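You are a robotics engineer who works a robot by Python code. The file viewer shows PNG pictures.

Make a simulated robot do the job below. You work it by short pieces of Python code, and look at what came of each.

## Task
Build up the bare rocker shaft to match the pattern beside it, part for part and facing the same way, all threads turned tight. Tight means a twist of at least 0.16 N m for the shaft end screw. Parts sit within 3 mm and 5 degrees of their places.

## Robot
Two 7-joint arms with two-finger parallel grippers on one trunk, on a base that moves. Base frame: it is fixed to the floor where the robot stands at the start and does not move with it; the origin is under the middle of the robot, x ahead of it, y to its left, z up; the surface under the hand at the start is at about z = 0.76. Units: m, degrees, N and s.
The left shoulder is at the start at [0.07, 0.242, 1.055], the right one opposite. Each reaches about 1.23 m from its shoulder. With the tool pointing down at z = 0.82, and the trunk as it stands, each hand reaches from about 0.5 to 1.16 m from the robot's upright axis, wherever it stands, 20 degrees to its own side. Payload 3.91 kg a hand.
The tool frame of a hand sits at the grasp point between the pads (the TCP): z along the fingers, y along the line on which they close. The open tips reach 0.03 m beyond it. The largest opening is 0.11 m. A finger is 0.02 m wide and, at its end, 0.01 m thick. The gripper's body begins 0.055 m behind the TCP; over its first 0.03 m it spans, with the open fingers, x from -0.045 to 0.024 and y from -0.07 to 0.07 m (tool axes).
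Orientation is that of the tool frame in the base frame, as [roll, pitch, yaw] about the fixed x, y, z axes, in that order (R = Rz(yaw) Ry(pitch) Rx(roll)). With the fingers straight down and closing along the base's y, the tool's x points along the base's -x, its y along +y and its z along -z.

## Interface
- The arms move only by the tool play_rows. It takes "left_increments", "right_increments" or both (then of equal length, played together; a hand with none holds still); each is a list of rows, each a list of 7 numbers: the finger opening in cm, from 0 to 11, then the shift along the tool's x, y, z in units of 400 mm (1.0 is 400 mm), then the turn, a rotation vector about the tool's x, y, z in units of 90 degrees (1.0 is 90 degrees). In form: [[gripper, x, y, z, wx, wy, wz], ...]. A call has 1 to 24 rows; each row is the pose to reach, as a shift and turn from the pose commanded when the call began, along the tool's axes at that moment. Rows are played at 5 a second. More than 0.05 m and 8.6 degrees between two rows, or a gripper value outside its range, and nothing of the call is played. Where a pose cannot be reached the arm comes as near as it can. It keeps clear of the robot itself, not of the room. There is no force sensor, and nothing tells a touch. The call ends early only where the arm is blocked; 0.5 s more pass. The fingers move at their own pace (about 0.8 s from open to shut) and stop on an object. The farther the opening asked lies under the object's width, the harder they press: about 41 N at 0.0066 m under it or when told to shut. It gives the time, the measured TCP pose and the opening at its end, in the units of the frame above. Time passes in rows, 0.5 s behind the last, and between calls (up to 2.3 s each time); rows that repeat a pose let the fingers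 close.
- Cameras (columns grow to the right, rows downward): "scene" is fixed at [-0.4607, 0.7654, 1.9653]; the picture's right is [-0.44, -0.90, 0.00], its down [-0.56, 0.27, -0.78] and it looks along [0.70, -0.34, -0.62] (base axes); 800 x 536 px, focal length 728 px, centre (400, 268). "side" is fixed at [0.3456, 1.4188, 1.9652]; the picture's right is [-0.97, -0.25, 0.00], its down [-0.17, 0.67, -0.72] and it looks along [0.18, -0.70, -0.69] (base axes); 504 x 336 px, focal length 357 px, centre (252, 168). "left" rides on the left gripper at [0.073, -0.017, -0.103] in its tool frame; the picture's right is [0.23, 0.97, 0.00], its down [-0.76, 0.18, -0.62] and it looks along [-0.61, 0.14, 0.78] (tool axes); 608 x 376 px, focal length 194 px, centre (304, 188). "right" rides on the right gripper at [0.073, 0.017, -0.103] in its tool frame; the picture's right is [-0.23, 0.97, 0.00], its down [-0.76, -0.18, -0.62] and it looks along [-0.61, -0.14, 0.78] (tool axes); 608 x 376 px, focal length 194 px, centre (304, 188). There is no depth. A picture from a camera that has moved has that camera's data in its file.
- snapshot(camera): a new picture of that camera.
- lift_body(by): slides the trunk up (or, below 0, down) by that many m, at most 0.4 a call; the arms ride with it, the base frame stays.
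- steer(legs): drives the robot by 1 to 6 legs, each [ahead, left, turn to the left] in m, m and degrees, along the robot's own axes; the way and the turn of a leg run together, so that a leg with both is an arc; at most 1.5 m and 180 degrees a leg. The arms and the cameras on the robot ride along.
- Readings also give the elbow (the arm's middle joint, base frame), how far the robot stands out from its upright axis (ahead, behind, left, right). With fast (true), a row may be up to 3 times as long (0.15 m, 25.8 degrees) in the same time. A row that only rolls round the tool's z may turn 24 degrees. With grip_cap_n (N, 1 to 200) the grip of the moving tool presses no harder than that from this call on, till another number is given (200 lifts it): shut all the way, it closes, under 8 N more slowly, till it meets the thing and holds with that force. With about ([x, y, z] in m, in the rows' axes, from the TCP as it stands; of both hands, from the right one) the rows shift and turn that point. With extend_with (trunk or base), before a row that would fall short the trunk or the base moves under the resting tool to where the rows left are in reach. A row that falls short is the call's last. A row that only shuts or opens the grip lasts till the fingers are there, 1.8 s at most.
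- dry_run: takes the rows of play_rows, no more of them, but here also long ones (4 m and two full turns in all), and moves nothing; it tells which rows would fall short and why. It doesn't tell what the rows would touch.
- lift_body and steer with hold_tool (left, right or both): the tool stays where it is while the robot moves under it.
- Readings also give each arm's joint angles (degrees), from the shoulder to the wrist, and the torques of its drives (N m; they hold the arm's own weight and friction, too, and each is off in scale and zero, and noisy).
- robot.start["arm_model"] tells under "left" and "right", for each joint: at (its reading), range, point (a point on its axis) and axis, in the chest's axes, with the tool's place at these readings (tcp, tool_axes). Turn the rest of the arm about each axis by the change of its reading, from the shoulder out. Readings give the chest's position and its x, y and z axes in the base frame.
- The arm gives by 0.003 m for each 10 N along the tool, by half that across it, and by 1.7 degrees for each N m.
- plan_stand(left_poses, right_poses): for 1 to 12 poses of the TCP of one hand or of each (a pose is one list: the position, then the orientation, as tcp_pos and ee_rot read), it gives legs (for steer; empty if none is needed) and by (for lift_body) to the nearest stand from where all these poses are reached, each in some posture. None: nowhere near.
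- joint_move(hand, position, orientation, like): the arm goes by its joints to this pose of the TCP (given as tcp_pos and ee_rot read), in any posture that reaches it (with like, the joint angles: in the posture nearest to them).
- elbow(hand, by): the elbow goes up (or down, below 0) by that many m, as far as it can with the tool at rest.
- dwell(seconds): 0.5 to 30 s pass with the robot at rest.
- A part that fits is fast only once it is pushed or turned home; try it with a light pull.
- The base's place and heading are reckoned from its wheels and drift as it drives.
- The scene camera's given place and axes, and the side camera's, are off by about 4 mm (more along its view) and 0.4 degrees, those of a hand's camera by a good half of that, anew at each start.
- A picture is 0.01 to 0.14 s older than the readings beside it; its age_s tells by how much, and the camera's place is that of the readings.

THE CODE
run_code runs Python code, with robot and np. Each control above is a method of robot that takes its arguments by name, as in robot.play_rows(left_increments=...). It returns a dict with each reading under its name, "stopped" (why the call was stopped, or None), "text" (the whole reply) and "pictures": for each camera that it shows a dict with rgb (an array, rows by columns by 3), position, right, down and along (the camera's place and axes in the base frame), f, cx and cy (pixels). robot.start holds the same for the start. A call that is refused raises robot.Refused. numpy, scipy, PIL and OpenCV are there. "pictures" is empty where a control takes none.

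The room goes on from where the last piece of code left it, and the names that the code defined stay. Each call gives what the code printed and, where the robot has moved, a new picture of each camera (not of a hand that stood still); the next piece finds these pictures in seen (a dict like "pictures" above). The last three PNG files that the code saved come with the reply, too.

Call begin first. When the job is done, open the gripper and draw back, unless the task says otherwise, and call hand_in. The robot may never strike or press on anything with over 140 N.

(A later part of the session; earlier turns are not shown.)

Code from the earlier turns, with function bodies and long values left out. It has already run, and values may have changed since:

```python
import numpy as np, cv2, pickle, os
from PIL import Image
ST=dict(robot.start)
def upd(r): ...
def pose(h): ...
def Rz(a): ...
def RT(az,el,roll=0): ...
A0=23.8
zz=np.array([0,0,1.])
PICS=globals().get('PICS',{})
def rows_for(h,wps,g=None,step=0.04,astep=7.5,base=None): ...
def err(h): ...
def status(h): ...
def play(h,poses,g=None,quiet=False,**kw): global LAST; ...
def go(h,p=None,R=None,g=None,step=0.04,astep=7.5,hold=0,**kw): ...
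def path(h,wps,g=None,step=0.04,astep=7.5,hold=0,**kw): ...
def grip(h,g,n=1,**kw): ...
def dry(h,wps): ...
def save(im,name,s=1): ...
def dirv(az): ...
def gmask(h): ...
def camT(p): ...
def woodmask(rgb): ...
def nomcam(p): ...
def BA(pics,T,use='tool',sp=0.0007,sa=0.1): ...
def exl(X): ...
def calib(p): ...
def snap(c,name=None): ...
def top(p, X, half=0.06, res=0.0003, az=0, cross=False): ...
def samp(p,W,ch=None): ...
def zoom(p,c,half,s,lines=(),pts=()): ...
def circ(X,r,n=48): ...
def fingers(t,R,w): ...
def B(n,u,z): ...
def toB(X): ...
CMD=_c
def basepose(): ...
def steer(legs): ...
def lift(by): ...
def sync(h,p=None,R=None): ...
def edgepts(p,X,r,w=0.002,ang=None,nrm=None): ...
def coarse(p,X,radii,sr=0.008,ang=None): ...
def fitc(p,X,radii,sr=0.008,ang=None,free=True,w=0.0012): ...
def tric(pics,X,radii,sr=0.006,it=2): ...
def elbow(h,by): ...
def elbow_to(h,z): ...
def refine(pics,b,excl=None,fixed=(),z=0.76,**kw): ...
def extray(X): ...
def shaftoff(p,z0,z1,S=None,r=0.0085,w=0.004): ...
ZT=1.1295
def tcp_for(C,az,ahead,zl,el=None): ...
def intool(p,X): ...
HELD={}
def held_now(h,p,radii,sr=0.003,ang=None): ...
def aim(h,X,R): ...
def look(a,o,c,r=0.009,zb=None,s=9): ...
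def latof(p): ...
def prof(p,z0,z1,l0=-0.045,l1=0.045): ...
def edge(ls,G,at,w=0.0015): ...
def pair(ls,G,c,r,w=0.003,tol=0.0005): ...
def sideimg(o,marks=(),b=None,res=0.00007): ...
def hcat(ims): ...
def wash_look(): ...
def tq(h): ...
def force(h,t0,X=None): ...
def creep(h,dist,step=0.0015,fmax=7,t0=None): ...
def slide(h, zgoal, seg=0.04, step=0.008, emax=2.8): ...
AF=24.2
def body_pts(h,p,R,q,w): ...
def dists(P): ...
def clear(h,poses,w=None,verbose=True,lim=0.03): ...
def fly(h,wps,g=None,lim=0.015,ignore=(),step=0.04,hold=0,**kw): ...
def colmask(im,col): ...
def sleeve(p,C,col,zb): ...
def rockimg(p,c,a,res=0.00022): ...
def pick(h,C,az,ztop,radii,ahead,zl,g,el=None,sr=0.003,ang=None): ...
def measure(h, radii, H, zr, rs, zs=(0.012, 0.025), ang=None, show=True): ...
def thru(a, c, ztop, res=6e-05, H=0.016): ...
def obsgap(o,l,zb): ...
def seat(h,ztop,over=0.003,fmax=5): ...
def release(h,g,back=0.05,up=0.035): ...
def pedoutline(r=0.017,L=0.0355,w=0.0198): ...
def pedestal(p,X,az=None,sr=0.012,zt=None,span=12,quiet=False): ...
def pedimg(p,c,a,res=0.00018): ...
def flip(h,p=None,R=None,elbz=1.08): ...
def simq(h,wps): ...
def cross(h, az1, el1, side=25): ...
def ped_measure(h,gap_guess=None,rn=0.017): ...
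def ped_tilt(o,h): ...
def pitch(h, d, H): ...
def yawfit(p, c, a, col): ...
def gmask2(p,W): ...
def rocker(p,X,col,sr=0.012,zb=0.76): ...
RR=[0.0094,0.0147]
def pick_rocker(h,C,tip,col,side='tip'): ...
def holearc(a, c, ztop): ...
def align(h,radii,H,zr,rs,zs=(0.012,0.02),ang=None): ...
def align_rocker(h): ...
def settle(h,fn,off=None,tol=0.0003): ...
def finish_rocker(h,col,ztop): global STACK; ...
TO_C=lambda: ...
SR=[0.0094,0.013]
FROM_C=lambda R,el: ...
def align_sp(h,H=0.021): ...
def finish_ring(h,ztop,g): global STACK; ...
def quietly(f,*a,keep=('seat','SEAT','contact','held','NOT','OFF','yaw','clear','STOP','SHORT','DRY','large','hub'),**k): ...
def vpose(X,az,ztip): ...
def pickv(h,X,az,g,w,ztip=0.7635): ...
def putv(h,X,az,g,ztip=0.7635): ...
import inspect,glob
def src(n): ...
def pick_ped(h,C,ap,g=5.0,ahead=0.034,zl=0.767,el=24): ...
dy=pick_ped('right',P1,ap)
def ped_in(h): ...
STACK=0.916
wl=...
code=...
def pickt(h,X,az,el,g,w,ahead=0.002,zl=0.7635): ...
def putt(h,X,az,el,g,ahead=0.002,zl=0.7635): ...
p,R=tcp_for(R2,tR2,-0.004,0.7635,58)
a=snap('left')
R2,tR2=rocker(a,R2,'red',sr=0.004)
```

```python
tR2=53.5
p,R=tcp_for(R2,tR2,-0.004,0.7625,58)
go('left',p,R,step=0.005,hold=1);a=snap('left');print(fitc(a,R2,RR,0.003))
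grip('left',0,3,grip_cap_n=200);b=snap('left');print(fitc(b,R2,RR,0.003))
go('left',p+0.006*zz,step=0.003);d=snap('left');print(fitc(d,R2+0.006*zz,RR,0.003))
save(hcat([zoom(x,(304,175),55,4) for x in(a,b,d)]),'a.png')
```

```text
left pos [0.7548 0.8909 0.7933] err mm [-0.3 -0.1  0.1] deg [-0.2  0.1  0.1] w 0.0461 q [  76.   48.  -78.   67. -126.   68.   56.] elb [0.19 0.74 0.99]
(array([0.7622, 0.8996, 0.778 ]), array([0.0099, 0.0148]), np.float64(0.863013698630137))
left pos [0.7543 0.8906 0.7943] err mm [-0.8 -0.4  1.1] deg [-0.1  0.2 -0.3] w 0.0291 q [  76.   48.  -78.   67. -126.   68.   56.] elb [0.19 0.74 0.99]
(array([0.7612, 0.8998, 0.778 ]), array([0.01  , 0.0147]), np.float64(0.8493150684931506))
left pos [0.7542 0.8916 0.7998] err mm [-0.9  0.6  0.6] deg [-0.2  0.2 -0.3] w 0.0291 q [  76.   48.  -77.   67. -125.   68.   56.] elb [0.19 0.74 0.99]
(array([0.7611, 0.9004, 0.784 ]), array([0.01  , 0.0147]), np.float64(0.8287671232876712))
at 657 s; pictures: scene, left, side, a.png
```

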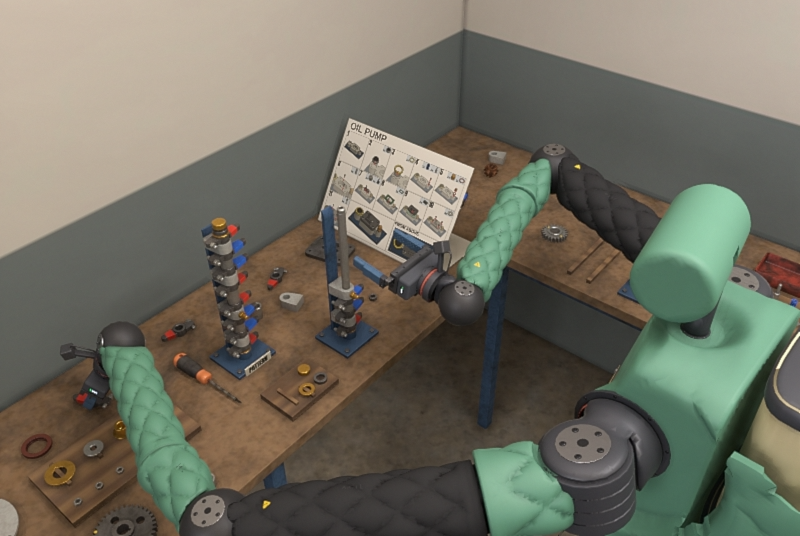

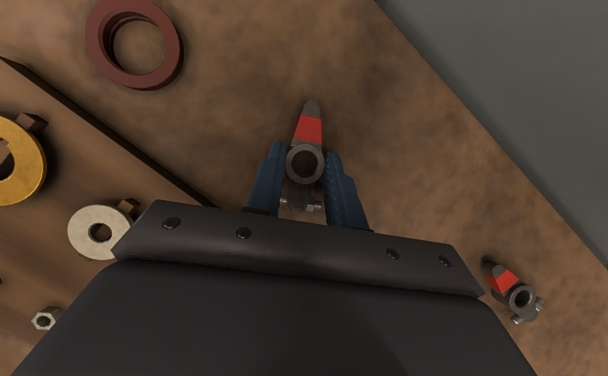

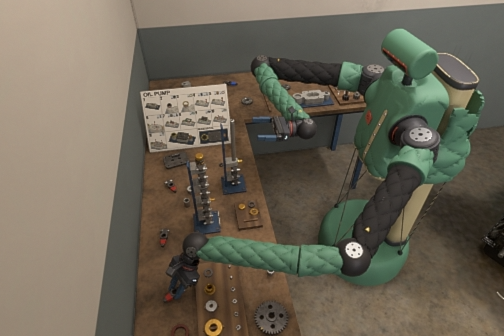

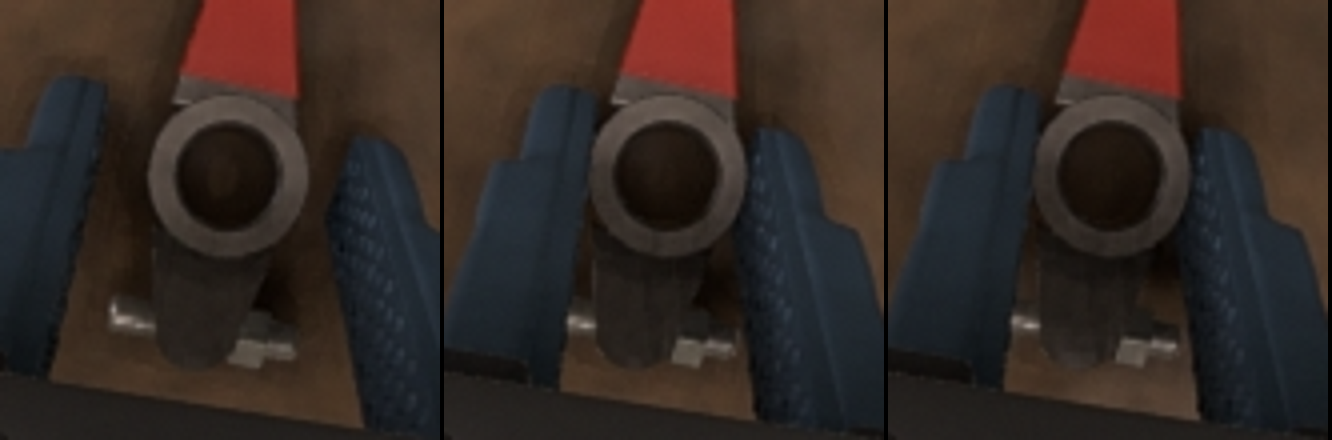

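```python
go('left',CMD['left'][0]+0.012*zz,step=0.006,quiet=True)
assert ST['left_grip_width']>0.028
R2=B(0.325,0.47,0.778);tR2=35
p,R=tcp_for(R2,tR2,-0.004,0.7625,58)
fly('left',[(p+0.018*zz,R)],step=0.015)
assert ST['left_grip_width']>0.028
putt('left',R2,tR2,58,4.4,ahead=-0.004,zl=0.7625)
a=snap('left');R2,tR2=rocker(a,R2,'red',sr=0.005)
p,R=tcp_for(R2,tR2,0.004,0.7625,34)
ps=rows_for('left',[(p+0.035*zz-0.008*dirv(tR2),R),(p,R)]);clear('left',ps)
```

```text
clear {'bench': (24, 'finger', 0)} of 4 margin 41
left pos [0.8013 0.8879 0.8117] err mm [-0.5  0.3  0.5] deg [-0.3  0.1 -0.1] w 0.0291 q [  77.   45.  -76.   61. -117.   61.   33.] elb [0.22 0.73 1.  ]
  down at -1.0
  rocker [0.8107 0.8935 0.778 ] dia [18.5 29.8] 0.58 tip az 36.0 (centroid 34.1)
  clear {'bench': (6, 'finger', 4)} of 5 margin 18
at 665 s; pictures: scene, left, side
```

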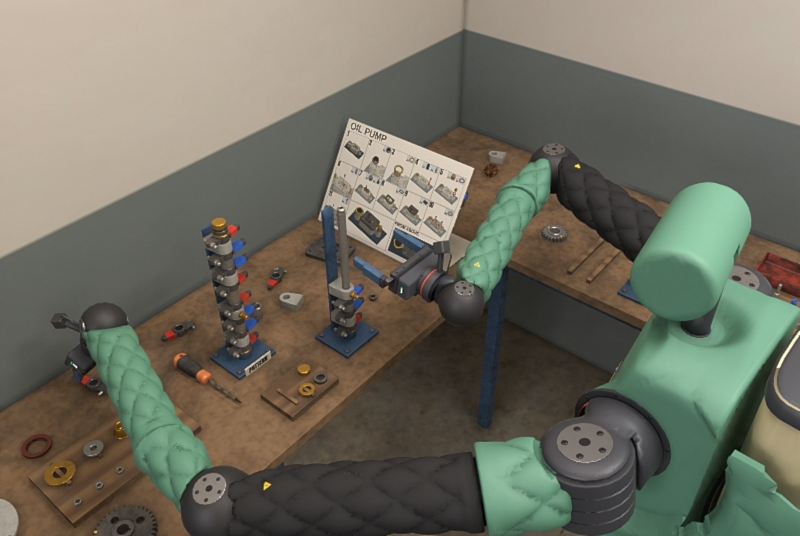

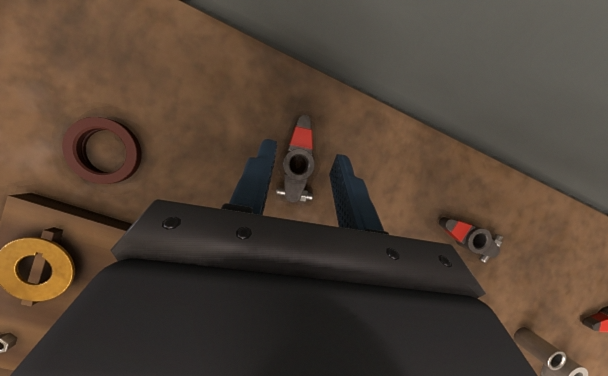

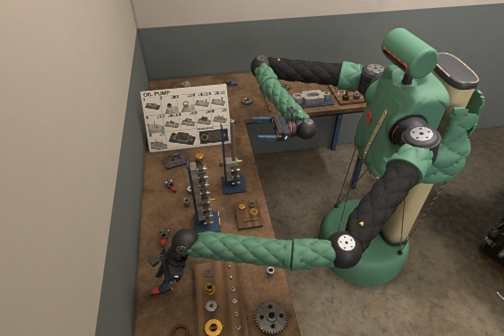

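```python
tR2=35.3
dy=pick_rocker('left',R2,tR2,'red',side='screw')
R=RT(AF-90-dy,34)
def FROM_L(R,el): return [(B(0.20,0.45,0.98),RT(A0,el)),(B(0.05,0.42,1.12),RT(A0-45,el)),(B(-0.02,0.30,1.21),RT(A0-80,el)),(B(-0.02,0.12,1.21),R),(B(-0.005,0.02,1.195),R)]
wl=[(CMD['left'][0]+0.06*zz,None)]+FROM_L(R,34)
ps=rows_for('left',wl+[(aim('left',B(0.001,0,ZT+0.0205),R),R),(aim('left',B(0.001,0,0.934),R),R)]);clear('left',ps);dry('left',wl)
```

```text
clear {'bench': (41, 'finger', 3)} of 4 margin 20
left pos [0.7914 0.8818 0.8234] err mm [-0.3  1.8  0.8] deg [-0.2  0.1 -0.1] w 0.0421 q [  72.   52.  -76.   74. -144.   45.   56.] elb [0.16 0.75 0.98]
  seen [0.8107 0.8932 0.778 ] [-0.  -0.2  0. ] [19.8 29.7] 0.68
left pos [0.7977 0.8845 0.7882] err mm [-0.5 -0.   0.6] deg [-0.2  0.1 -0.1] w 0.0421 q [  70.   50.  -76.   72. -146.   42.   56.] elb [0.17 0.75 0.96]
left pos [0.7975 0.8843 0.788 ] err mm [-0.7 -0.2  0.4] deg [-0.3  0.1 -0. ] w 0.0295 q [  70.   50.  -76.   72. -146.   43.   56.] elb [0.17 0.75 0.96]
  in hand [ 0.0001 -0.0006  0.0178] [18.5 28.5] 0.67
  in hand [ 0.0001 -0.0003  0.0176] [18.6 29.4] 0.67
  lifted [ 0.0011 -0.0016  0.0193] [19.5 29.6] 0.44 w 0.0124
Traceback (most recent call last):
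  File "code116", line 2, in <module>
    dy=pick_rocker('left',R2,tR2,'red',side='screw')
RuntimeError: grip
at 673 s; pictures: scene, left, side, a.png
```

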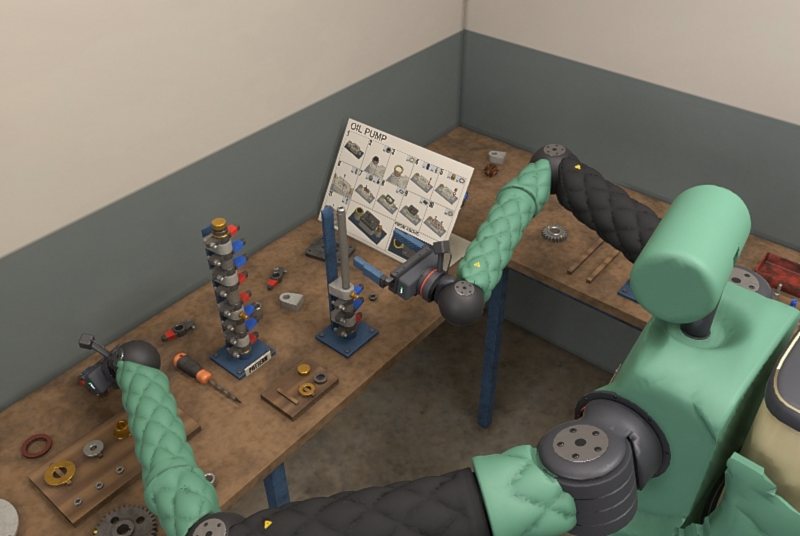

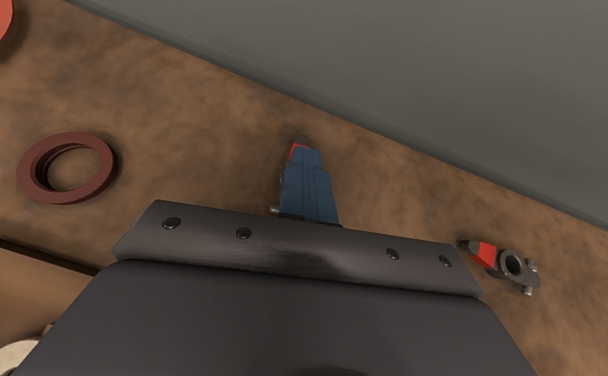

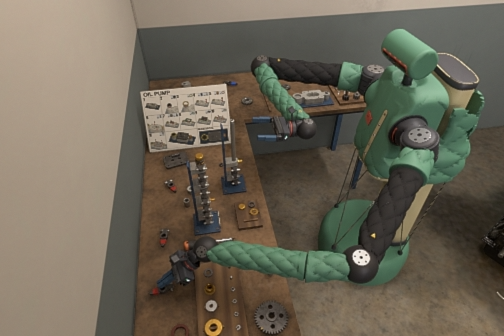

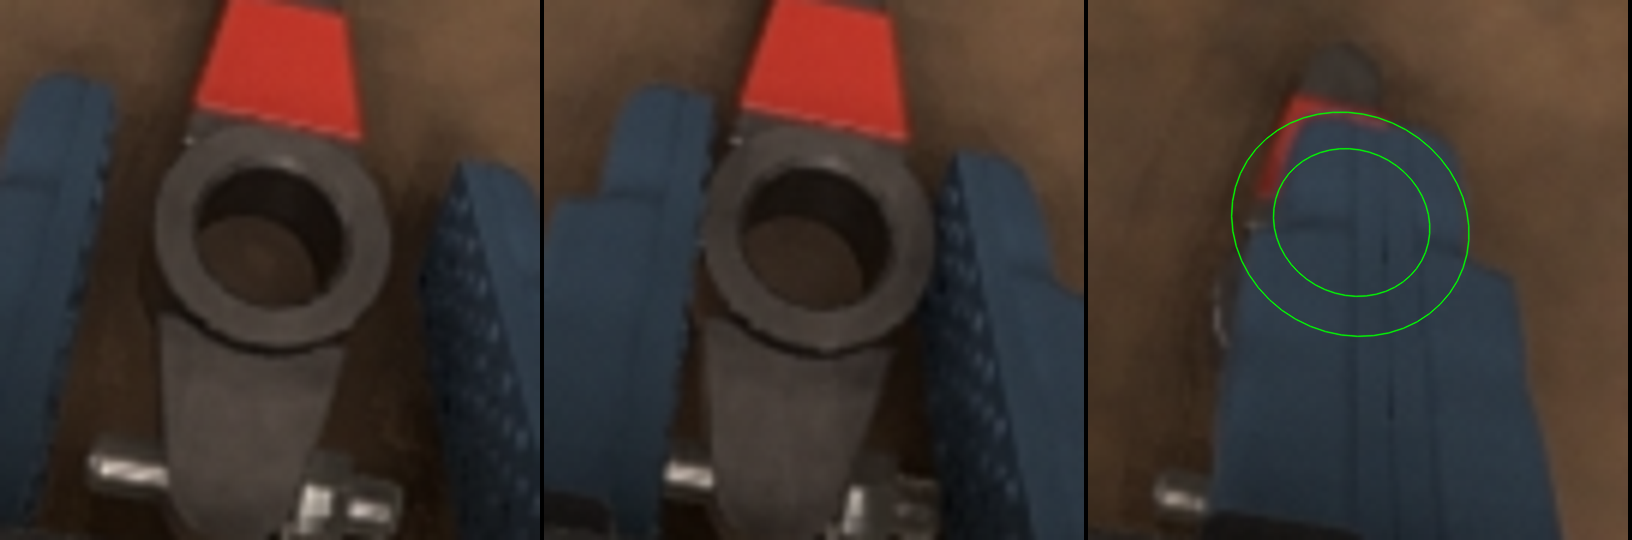

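```python
grip('left',4.6,3,quiet=True)
a=snap('left');c,t=rocker(a,R2,'red',sr=0.008);print('moved',(c-R2)*1000,t-tR2)
save(hcat([zoom(a,(304,175),55,5),rockimg(a,c,t)]),'a.png')
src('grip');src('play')
```

```text
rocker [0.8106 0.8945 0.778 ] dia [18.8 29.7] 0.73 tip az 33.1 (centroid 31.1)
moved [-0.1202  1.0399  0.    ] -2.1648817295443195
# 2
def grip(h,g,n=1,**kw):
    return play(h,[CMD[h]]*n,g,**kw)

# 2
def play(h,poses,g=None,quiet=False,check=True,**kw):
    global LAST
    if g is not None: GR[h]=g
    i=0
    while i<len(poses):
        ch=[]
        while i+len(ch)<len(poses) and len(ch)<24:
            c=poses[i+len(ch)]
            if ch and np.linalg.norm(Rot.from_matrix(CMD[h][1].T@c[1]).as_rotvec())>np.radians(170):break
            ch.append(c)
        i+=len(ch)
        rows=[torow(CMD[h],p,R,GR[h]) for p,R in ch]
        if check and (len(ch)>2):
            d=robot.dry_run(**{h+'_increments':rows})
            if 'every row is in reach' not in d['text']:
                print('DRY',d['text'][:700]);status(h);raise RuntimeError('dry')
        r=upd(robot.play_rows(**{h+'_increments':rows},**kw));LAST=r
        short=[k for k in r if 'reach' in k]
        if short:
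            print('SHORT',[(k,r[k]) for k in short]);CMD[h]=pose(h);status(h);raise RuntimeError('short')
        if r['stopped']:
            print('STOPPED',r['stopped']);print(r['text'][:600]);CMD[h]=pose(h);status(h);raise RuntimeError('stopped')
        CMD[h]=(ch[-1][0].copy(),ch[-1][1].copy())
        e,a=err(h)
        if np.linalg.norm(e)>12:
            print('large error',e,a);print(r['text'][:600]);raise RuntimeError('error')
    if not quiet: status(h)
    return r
at 674 s; pictures: scene, left, side, a.png
```

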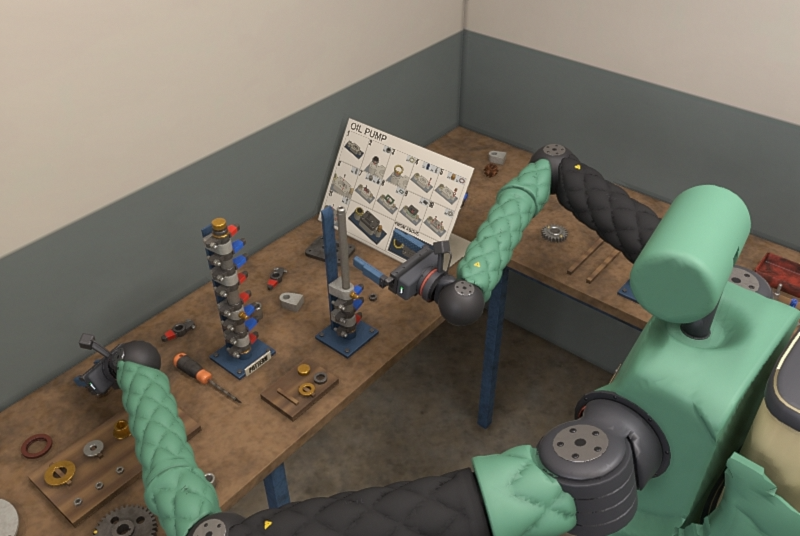

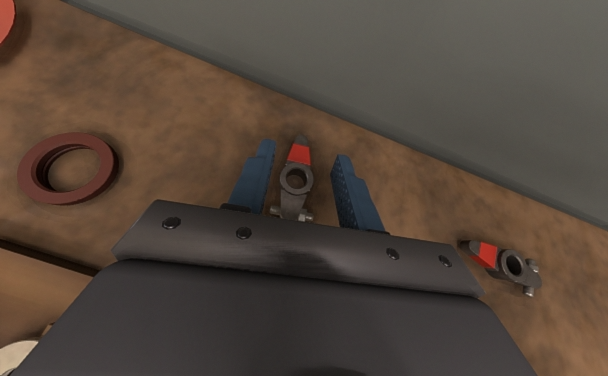

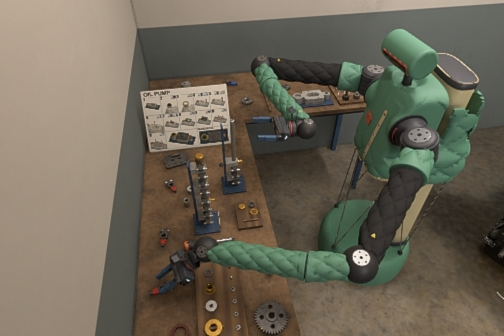

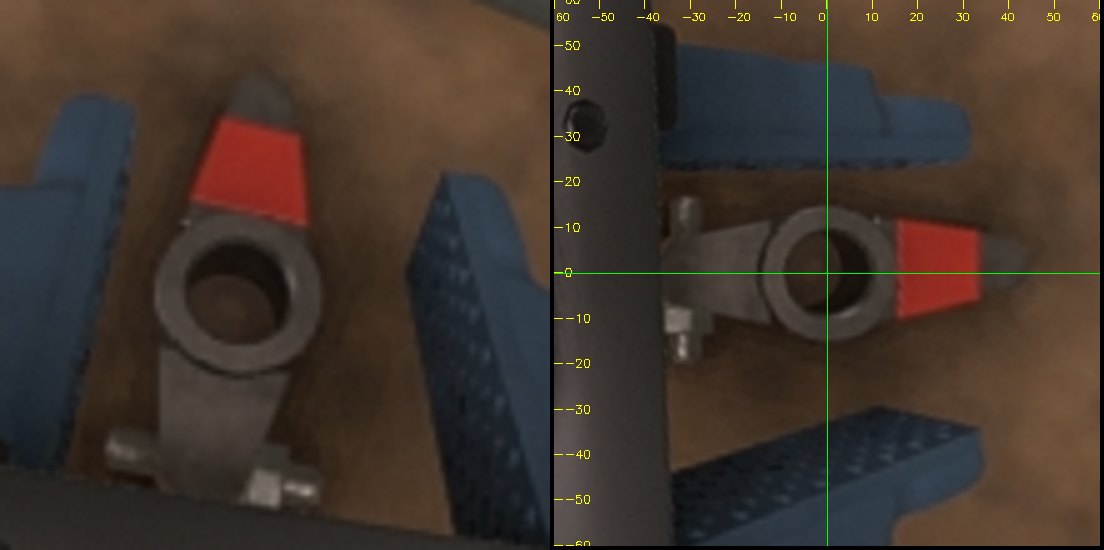

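```python
R2=c;tR2=33
p,R=tcp_for(R2,tR2,0.002,0.7615,34)
go('left',p+0.008*zz,R,g=4.2,step=0.01,quiet=True);go('left',p,R,step=0.004,hold=1)
ims=[];t0=tq('left')
def lookh(tag):
    x=snap('left');cc,rr,q=fitc(x,[R2[0],R2[1],0.778+CMD['left'][0][2]-p[2]],RR,0.003);print(tag,intool(x,cc),np.round(rr*2000,1),round(q,2),ST['left_grip_width'],np.round(force('left',t0),1));ims.append(zoom(x,(304,175),50,3))
lookh('open')
grip('left',0,3,quiet=True,grip_cap_n=200);lookh('shut')
upd(robot.dwell(seconds=1));lookh('wait')
for d in(0.002,0.005):
    go('left',p+d*zz,quiet=True);lookh('up %.3f'%d)
upd(robot.dwell(seconds=3));lookh('wait')
save(hcat(ims),'a.png')
```

```text
left pos [0.7958 0.8854 0.7874] err mm [-0.3  0.3  0.8] deg [-0.1  0.  -0.1] w 0.0419 q [  70.   50.  -77.   72. -144.   40.   54.] elb [0.16 0.75 0.96]
open [ 0.0018 -0.0006  0.0188] [18.6 29.1] 0.58 0.0419 [-0. -0. -0.]
shut [ 0.0026 -0.0002  0.0195] [18.6 30.3] 0.67 0.029 [ 4.   2.1 -4.7]
wait [ 0.0025 -0.0002  0.0196] [18.7 30.5] 0.66 0.029 [-0.3 -0.1 -1.3]
up 0.002 [ 0.0029 -0.0003  0.019 ] [18.6 30.3] 0.66 0.029 [ 0.8  0.8 -2.9]
up 0.005 [ 0.0025 -0.0002  0.0197] [18.6 30.3] 0.64 0.029 [-2.8 -1.8 -1. ]
wait [ 0.0026 -0.0002  0.0196] [18.7 30.2] 0.64 0.029 [ 1.7  0.9 -2.8]
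at 683 s; pictures: scene, left, side, a.png
```

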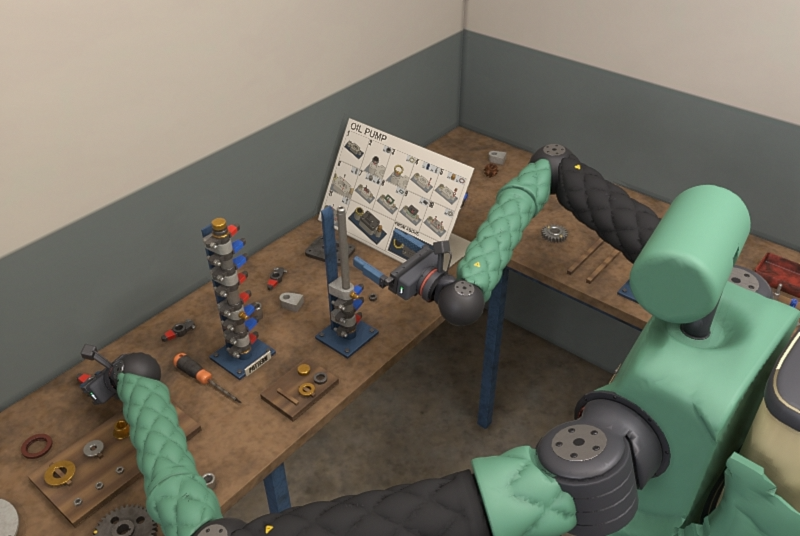

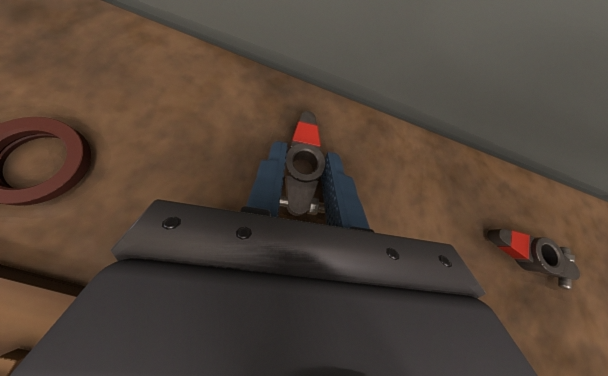

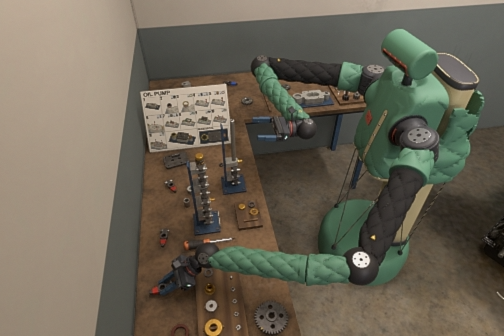

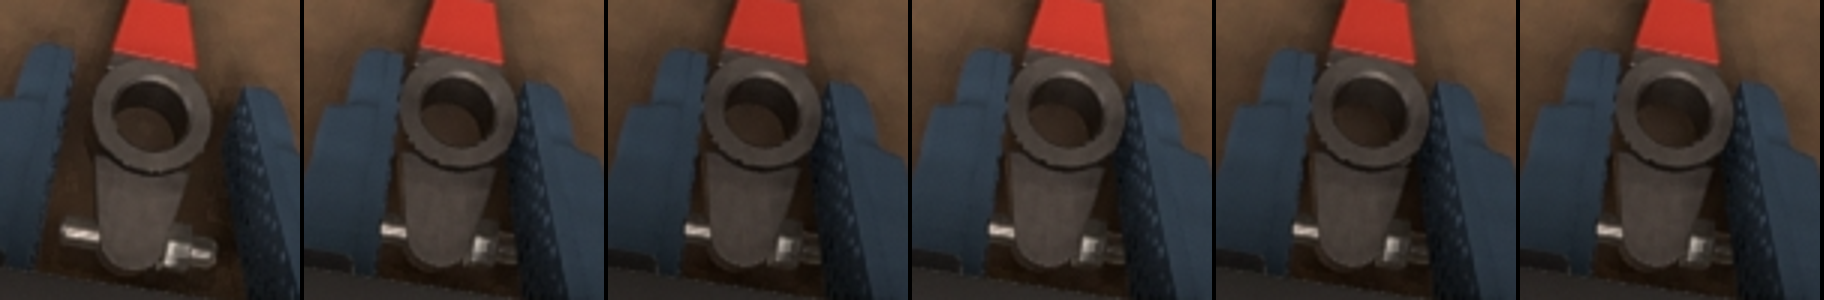

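```python
ims=[];R=CMD['left'][1]
play('left',[(p+0.012*zz,R),(p+0.004*zz,R),(p+0.014*zz,R),(p+0.004*zz,R),(p+0.014*zz,R),(p+0.008*zz+0.012*dirv(tR2),R),(p+0.008*zz-0.012*dirv(tR2),R),(p+0.008*zz,R)],quiet=True);lookh('shake')
upd(robot.dwell(seconds=2));lookh('wait')
go('left',p+0.03*zz,step=0.01,quiet=True);lookh('up')
d=snap('left');c,rr,q=fitc(d,[R2[0],R2[1],0.778+0.03],[0.0093],0.003);HELD['left']=intool(d,c);print(HELD['left'],rr,q)
t=yawfit(d,c,tR2,'red');z=d['R'][:,2];dy=t-np.degrees(np.arctan2(z[1],z[0]));print('dy',dy)
save(hcat(ims+[rockimg(d,c,t)]),'a.png')
```

```text
shake [ 0.003  -0.0004  0.0189] [18.6 30.2] 0.64 0.029 [ 0.4 -0.2 -1.8]
wait [ 0.0022 -0.0002  0.0203] [18.8 30.3] 0.62 0.029 [-0.1 -0.4 -1.5]
up [ 0.0022 -0.0001  0.0206] [18.7 29.9] 0.6 0.029 [-1.1 -0.3 -1.4]
[ 0.0021 -0.0001  0.0205] [0.0093] 0.7945205479452054
dy 0.21534579680029253
at 688 s; pictures: scene, left, side, a.png
```

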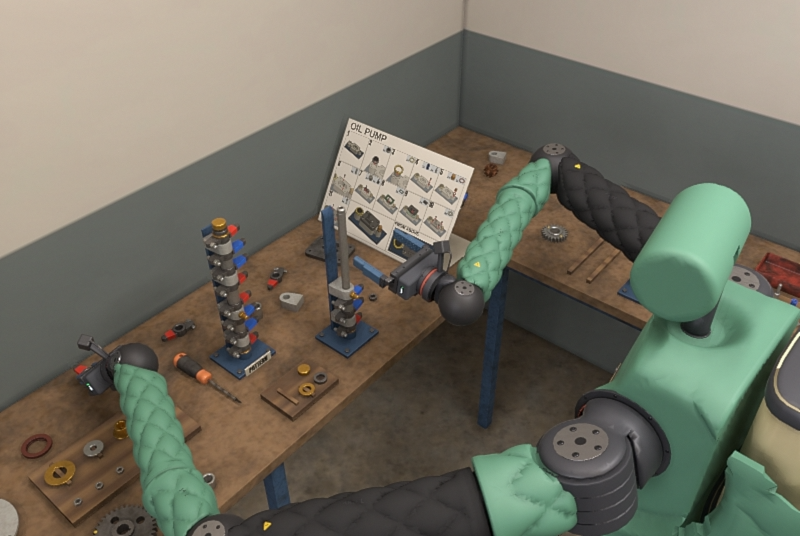

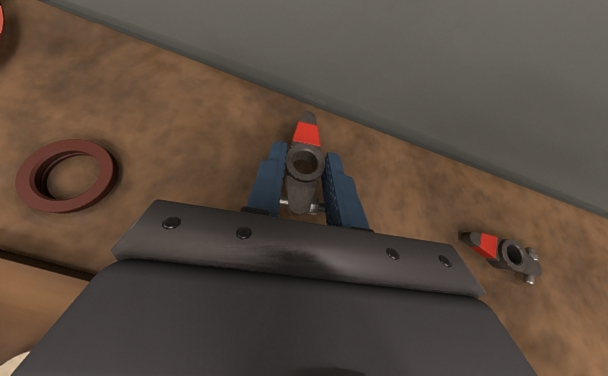

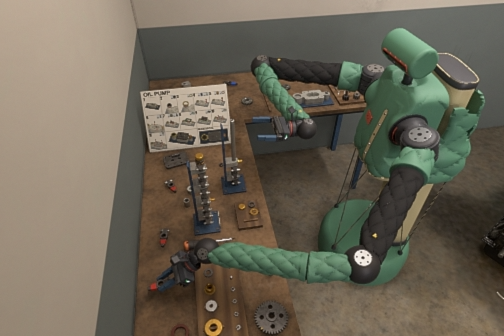

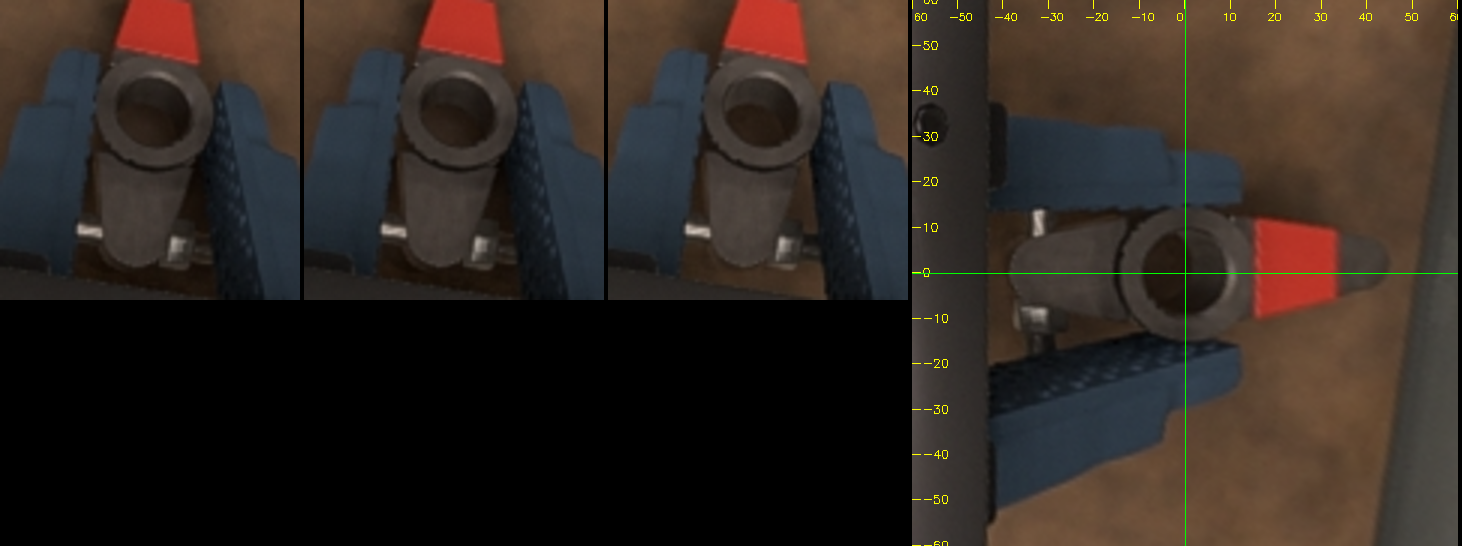

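```python
R=RT(AF-90-dy,34)
def FROM_L(R,el): return [(B(0.20,0.45,0.98),RT(A0-5,el)),(B(0.06,0.42,1.12),RT(A0-45,el)),(B(0.0,0.30,1.21),RT(A0-80,el)),(B(-0.01,0.12,1.21),R),(B(-0.002,0.02,1.195),R)]
wl=[(CMD['left'][0]+0.06*zz,None)]+FROM_L(R,34)
ps=rows_for('left',wl+[(aim('left',B(0.001,0,ZT+0.0205),R),R),(aim('left',B(0.001,0,0.934),R),R)]);clear('left',ps)
fly('left',wl,step=0.03)
assert ST['left_grip_width']>0.028
go('left',aim('left',B(0.001,0.0,ZT+0.018+0.004),R),step=0.008,hold=1)
off=align_rocker('left')
```

```text
clear {'shaft': (2, 'finger', 26), 'stack': (6, 'finger', 31), 'pattern': (37, 'body', 27), 'other': (18, 'body', 29)} of 32 margin 24
  clear {'shaft': (45, 'finger', 31)} of 32 margin 24
left pos [0.6942 0.3492 1.1943] err mm [ 0.6 -1.2 -0.7] deg [-0.2  0.2  0.3] w 0.029 q [ 88.  43. -61. 100. -60.  67. -28.] elb [0.24 0.72 1.08]
left pos [0.6968 0.3497 1.1607] err mm [-0.1 -0.2 -0.5] deg [-0.2  0.2  0.3] w 0.029 q [ 86.  43. -62. 102. -62.  65. -29.] elb [0.24 0.72 1.06]
  obs shaft [-0.2 17.5 50.6] part [-0.3 29.6  8.9] | arc x -0.1 y -1.1 (3.7) | OFF n -0.06 u 0.15 gap 3.8
at 698 s; pictures: scene, left, side, a.png
```

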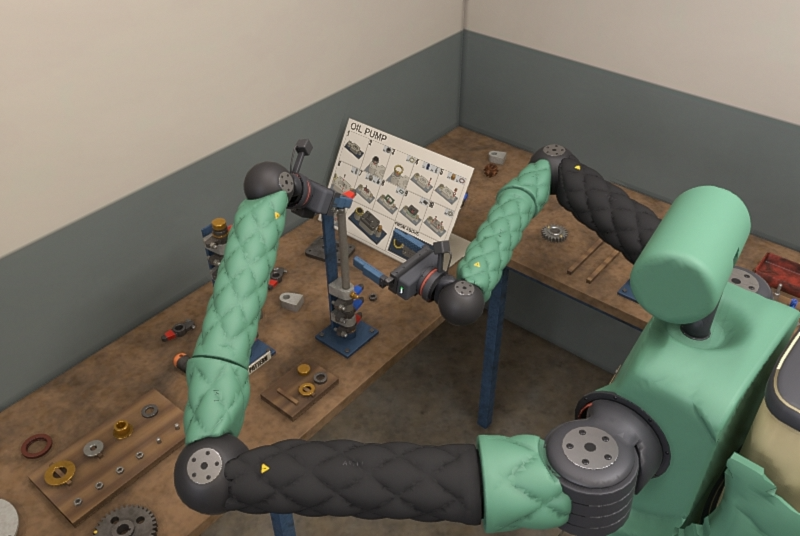

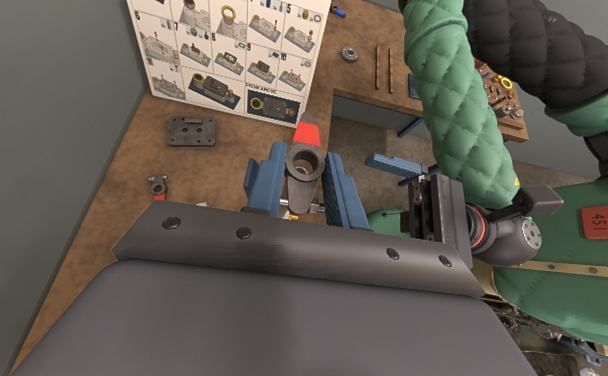

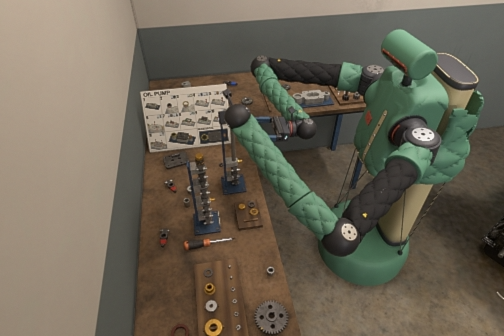

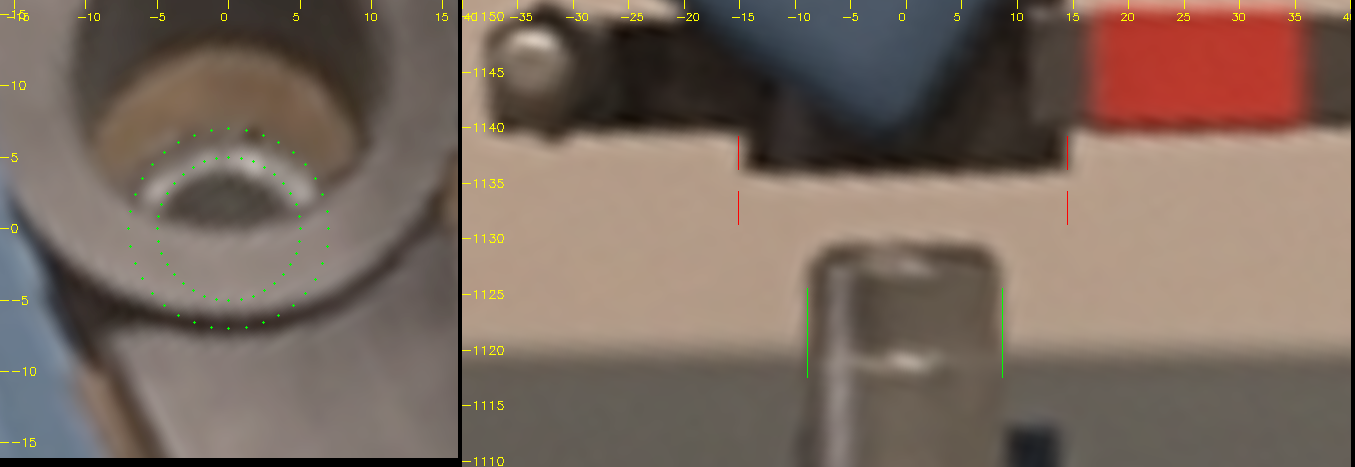

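```python
def raise_held(h,dz):
    a=snap(h);X=a['t']+a['R']@HELD[h];v=a['position']-X;X=X+v*dz/v[2];HELD[h]=intool(a,X);print(HELD[h])
raise_held('left',0.0025)
go('left',CMD['left'][0]-0.0042*zz,step=0.003,hold=1,quiet=True)
print(settle('left',align_rocker))
```

```text
[ 0.0035 -0.0005  0.0181]
  obs shaft [-0.1 17.5 61.6] part [ -0.   29.2 113.2] | arc x 0.0 y 0.6 (3.9) | OFF n -0.03 u -0.09 gap 3.0
True
at 699 s; pictures: scene, left, side, a.png
```

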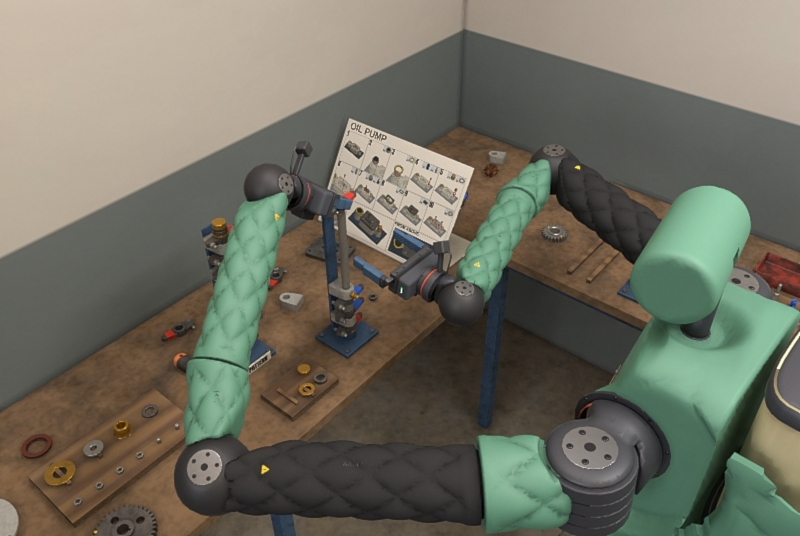

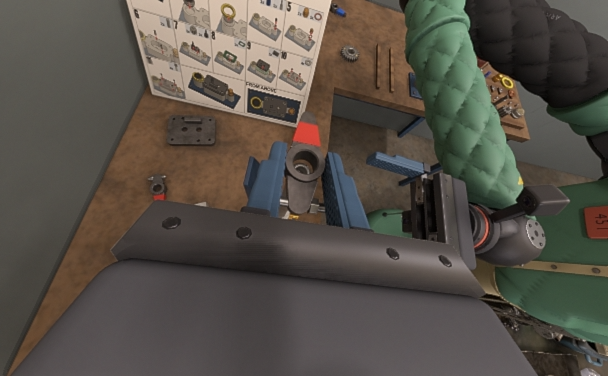

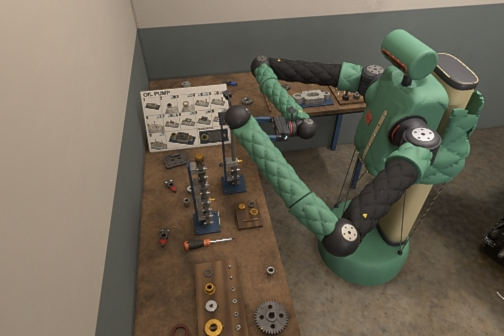

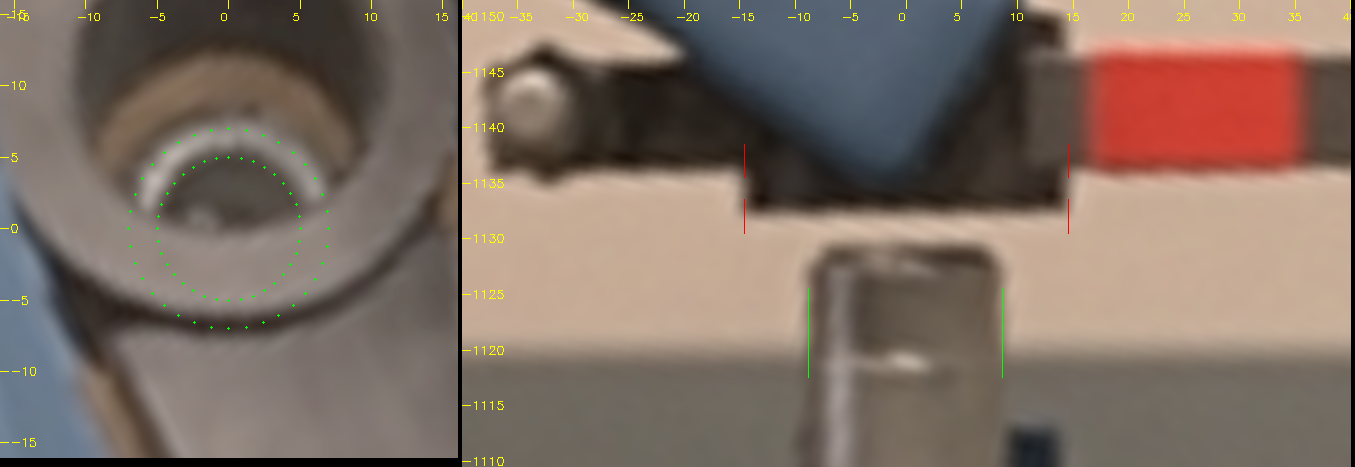

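```python
code='''
def finish_rocker(h,col,ztop,cr=0.017):
    global STACK
    if cr and not creep(h,cr,step=0.002,fmax=7): return False
    seat(h,ztop,seg=0.06,step=0.01)
    e=err(h)[0];z=(pose(h)[0]+CMD[h][1]@HELD[h])[2]
    if z>ztop+0.004: print('NOT DOWN',z);return False
    R=CMD[h][1];az=np.degrees(np.arctan2(R[1,2],R[0,2]))
    go(h,CMD[h][0]+0.001*zz,quiet=True);grip(h,3.7,3,quiet=True);STACK=ztop
    p=CMD[h][0];path(h,[(p+0.018*zz-0.004*dirv(az),R),(p+0.035*zz-0.04*dirv(az),R)],step=0.012,quiet=True)
    go(h,CMD[h][0]+0.008*zz,RT(az,36),g=5.5,quiet=True);a=snap(h)
    v,lat=latof(a);va=np.degrees(np.arctan2(v[1],v[0]))
    c,rr,q=fitc(a,B(0,0,ztop),[0.0147],0.003,ang=va+np.arange(50,311,5))
    print('  hub',toB(c),rr,'yaw err %.1f'%(yawfit(a,c,AF-90,col)-(AF-90)))
    save(hcat([np.array(Image.open('a.png'))[:,:460],rockimg(a,c,AF-90,0.0002)]),'a.png')
    return True
'''
open('lib28.py','w').write(code);exec(code)
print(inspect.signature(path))
print(quietly(finish_rocker,'left','red',0.934));status('left')
```

```text
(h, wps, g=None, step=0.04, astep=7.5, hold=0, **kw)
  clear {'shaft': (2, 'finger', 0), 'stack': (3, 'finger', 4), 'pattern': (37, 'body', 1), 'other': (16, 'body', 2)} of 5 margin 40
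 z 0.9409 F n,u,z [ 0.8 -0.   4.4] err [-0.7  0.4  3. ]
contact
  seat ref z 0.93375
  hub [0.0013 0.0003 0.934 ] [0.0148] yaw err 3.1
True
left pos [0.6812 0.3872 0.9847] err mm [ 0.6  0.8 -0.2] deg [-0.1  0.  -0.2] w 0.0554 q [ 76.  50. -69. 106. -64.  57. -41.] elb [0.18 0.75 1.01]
at 716 s; pictures: scene, left, side, a.png
```

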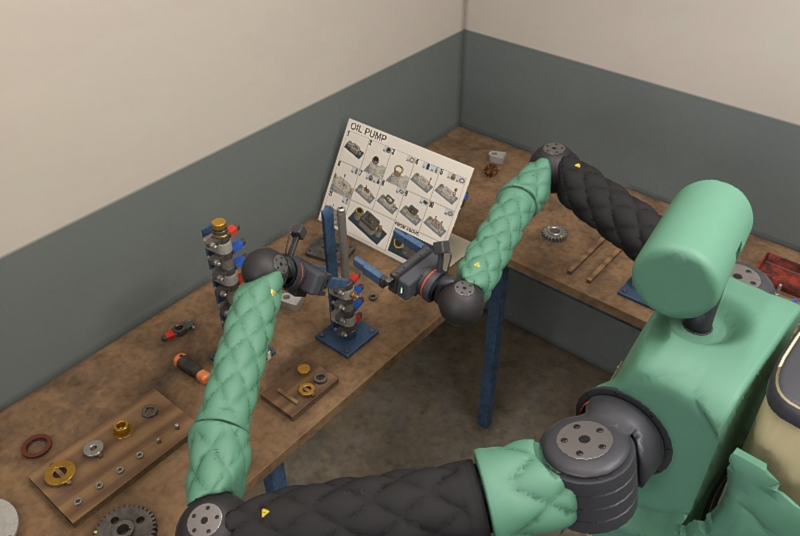

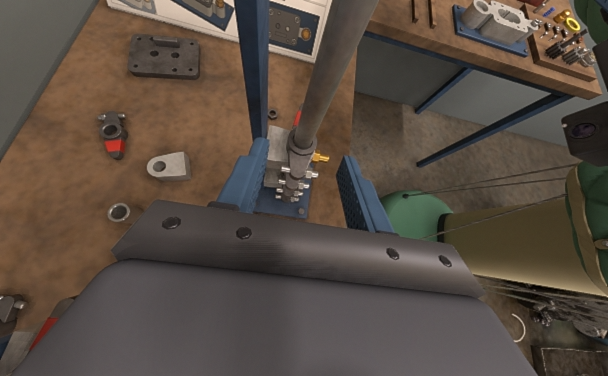

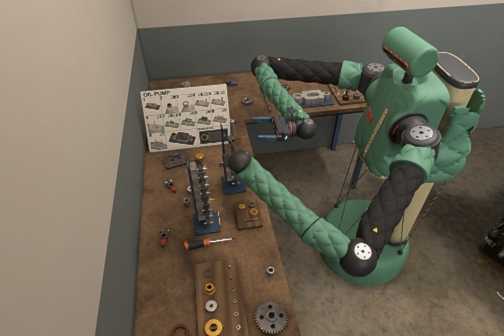

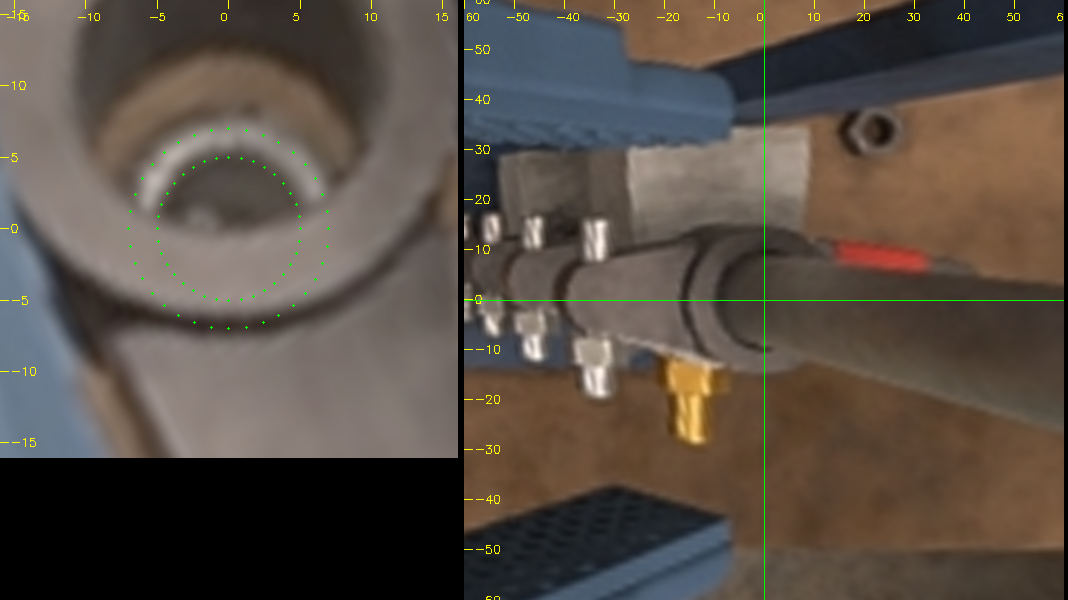

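```python
a=snap('left')
R4,tR4=rocker(a,np.array([1.0,0.40,0.778]),'red',sr=0.02)
P4,aP4=pedestal(a,np.array([0.90,0.405,0.7845]),None,sr=0.02)
S3,rr,q=fitc(a,[0.88,0.48,0.796],SR,0.02);print(S3,rr,q)
print(toB(R4),toB(P4),toB(S3))
save(top(a,B(0.22,0,0.78),half=0.13,res=0.0004,az=A0),'a.png')
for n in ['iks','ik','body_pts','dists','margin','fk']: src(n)
```

```text
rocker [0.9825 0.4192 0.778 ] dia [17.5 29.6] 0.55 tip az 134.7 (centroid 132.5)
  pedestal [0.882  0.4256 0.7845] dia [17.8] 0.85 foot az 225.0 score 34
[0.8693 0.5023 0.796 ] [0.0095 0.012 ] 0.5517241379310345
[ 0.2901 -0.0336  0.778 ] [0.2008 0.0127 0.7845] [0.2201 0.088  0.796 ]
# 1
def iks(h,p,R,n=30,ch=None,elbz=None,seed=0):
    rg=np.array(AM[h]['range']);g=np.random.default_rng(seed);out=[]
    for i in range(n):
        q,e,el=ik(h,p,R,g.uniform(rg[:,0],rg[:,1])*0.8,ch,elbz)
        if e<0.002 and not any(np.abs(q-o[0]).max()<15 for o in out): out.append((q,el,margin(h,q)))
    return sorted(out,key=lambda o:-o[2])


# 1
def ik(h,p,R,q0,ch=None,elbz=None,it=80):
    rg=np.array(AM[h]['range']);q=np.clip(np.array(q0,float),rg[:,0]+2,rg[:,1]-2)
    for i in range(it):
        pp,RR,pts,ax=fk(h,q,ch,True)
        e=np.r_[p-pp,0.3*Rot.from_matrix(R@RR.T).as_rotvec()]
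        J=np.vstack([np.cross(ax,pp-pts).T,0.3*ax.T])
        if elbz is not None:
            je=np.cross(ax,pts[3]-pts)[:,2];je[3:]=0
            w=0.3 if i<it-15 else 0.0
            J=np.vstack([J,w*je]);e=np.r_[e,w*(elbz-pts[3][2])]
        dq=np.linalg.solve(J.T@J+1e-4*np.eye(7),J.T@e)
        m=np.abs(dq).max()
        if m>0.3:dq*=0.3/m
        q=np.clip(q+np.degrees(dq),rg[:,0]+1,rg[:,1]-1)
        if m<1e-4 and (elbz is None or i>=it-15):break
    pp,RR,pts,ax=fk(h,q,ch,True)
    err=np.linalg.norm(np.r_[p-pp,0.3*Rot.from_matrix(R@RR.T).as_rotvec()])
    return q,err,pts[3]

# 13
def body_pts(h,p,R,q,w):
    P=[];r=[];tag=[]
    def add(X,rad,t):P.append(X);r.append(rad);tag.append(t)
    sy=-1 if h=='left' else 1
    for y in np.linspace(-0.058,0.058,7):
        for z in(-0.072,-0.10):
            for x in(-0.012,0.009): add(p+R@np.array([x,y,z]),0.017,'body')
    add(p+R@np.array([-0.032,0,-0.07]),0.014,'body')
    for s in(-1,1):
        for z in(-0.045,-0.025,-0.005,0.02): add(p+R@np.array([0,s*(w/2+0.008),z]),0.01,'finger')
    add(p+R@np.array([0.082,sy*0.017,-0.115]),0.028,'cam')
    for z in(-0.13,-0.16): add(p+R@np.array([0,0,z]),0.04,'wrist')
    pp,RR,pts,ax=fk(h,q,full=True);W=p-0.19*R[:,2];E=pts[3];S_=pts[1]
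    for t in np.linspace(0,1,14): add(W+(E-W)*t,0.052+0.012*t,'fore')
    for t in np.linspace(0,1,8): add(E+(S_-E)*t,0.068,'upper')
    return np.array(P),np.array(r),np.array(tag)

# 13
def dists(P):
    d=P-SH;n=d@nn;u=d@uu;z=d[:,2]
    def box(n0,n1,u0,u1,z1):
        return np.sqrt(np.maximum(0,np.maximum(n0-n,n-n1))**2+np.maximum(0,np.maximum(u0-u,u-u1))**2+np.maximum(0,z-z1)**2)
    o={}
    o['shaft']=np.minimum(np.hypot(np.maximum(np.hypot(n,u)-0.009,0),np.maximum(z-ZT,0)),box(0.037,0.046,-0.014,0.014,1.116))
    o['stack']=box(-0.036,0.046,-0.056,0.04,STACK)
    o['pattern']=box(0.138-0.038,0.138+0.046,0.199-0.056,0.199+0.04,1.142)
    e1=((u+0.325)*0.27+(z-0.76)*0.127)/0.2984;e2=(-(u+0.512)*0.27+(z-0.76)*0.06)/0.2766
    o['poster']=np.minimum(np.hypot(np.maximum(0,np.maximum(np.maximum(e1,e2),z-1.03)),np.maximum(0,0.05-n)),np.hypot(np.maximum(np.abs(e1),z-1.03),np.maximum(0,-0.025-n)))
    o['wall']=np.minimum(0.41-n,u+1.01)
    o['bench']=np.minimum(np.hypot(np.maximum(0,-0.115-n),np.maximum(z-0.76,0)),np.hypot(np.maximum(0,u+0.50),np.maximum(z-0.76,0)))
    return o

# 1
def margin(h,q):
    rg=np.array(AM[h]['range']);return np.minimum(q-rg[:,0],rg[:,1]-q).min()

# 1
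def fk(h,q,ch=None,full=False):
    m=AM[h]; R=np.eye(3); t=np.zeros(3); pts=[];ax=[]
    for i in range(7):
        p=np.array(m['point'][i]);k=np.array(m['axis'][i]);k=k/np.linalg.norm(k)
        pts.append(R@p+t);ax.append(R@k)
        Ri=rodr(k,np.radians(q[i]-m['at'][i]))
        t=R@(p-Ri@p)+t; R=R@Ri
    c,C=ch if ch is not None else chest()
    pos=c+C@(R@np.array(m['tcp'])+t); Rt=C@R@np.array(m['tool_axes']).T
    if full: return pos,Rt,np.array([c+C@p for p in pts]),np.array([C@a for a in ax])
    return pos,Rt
at 716 s; pictures: a.png
```

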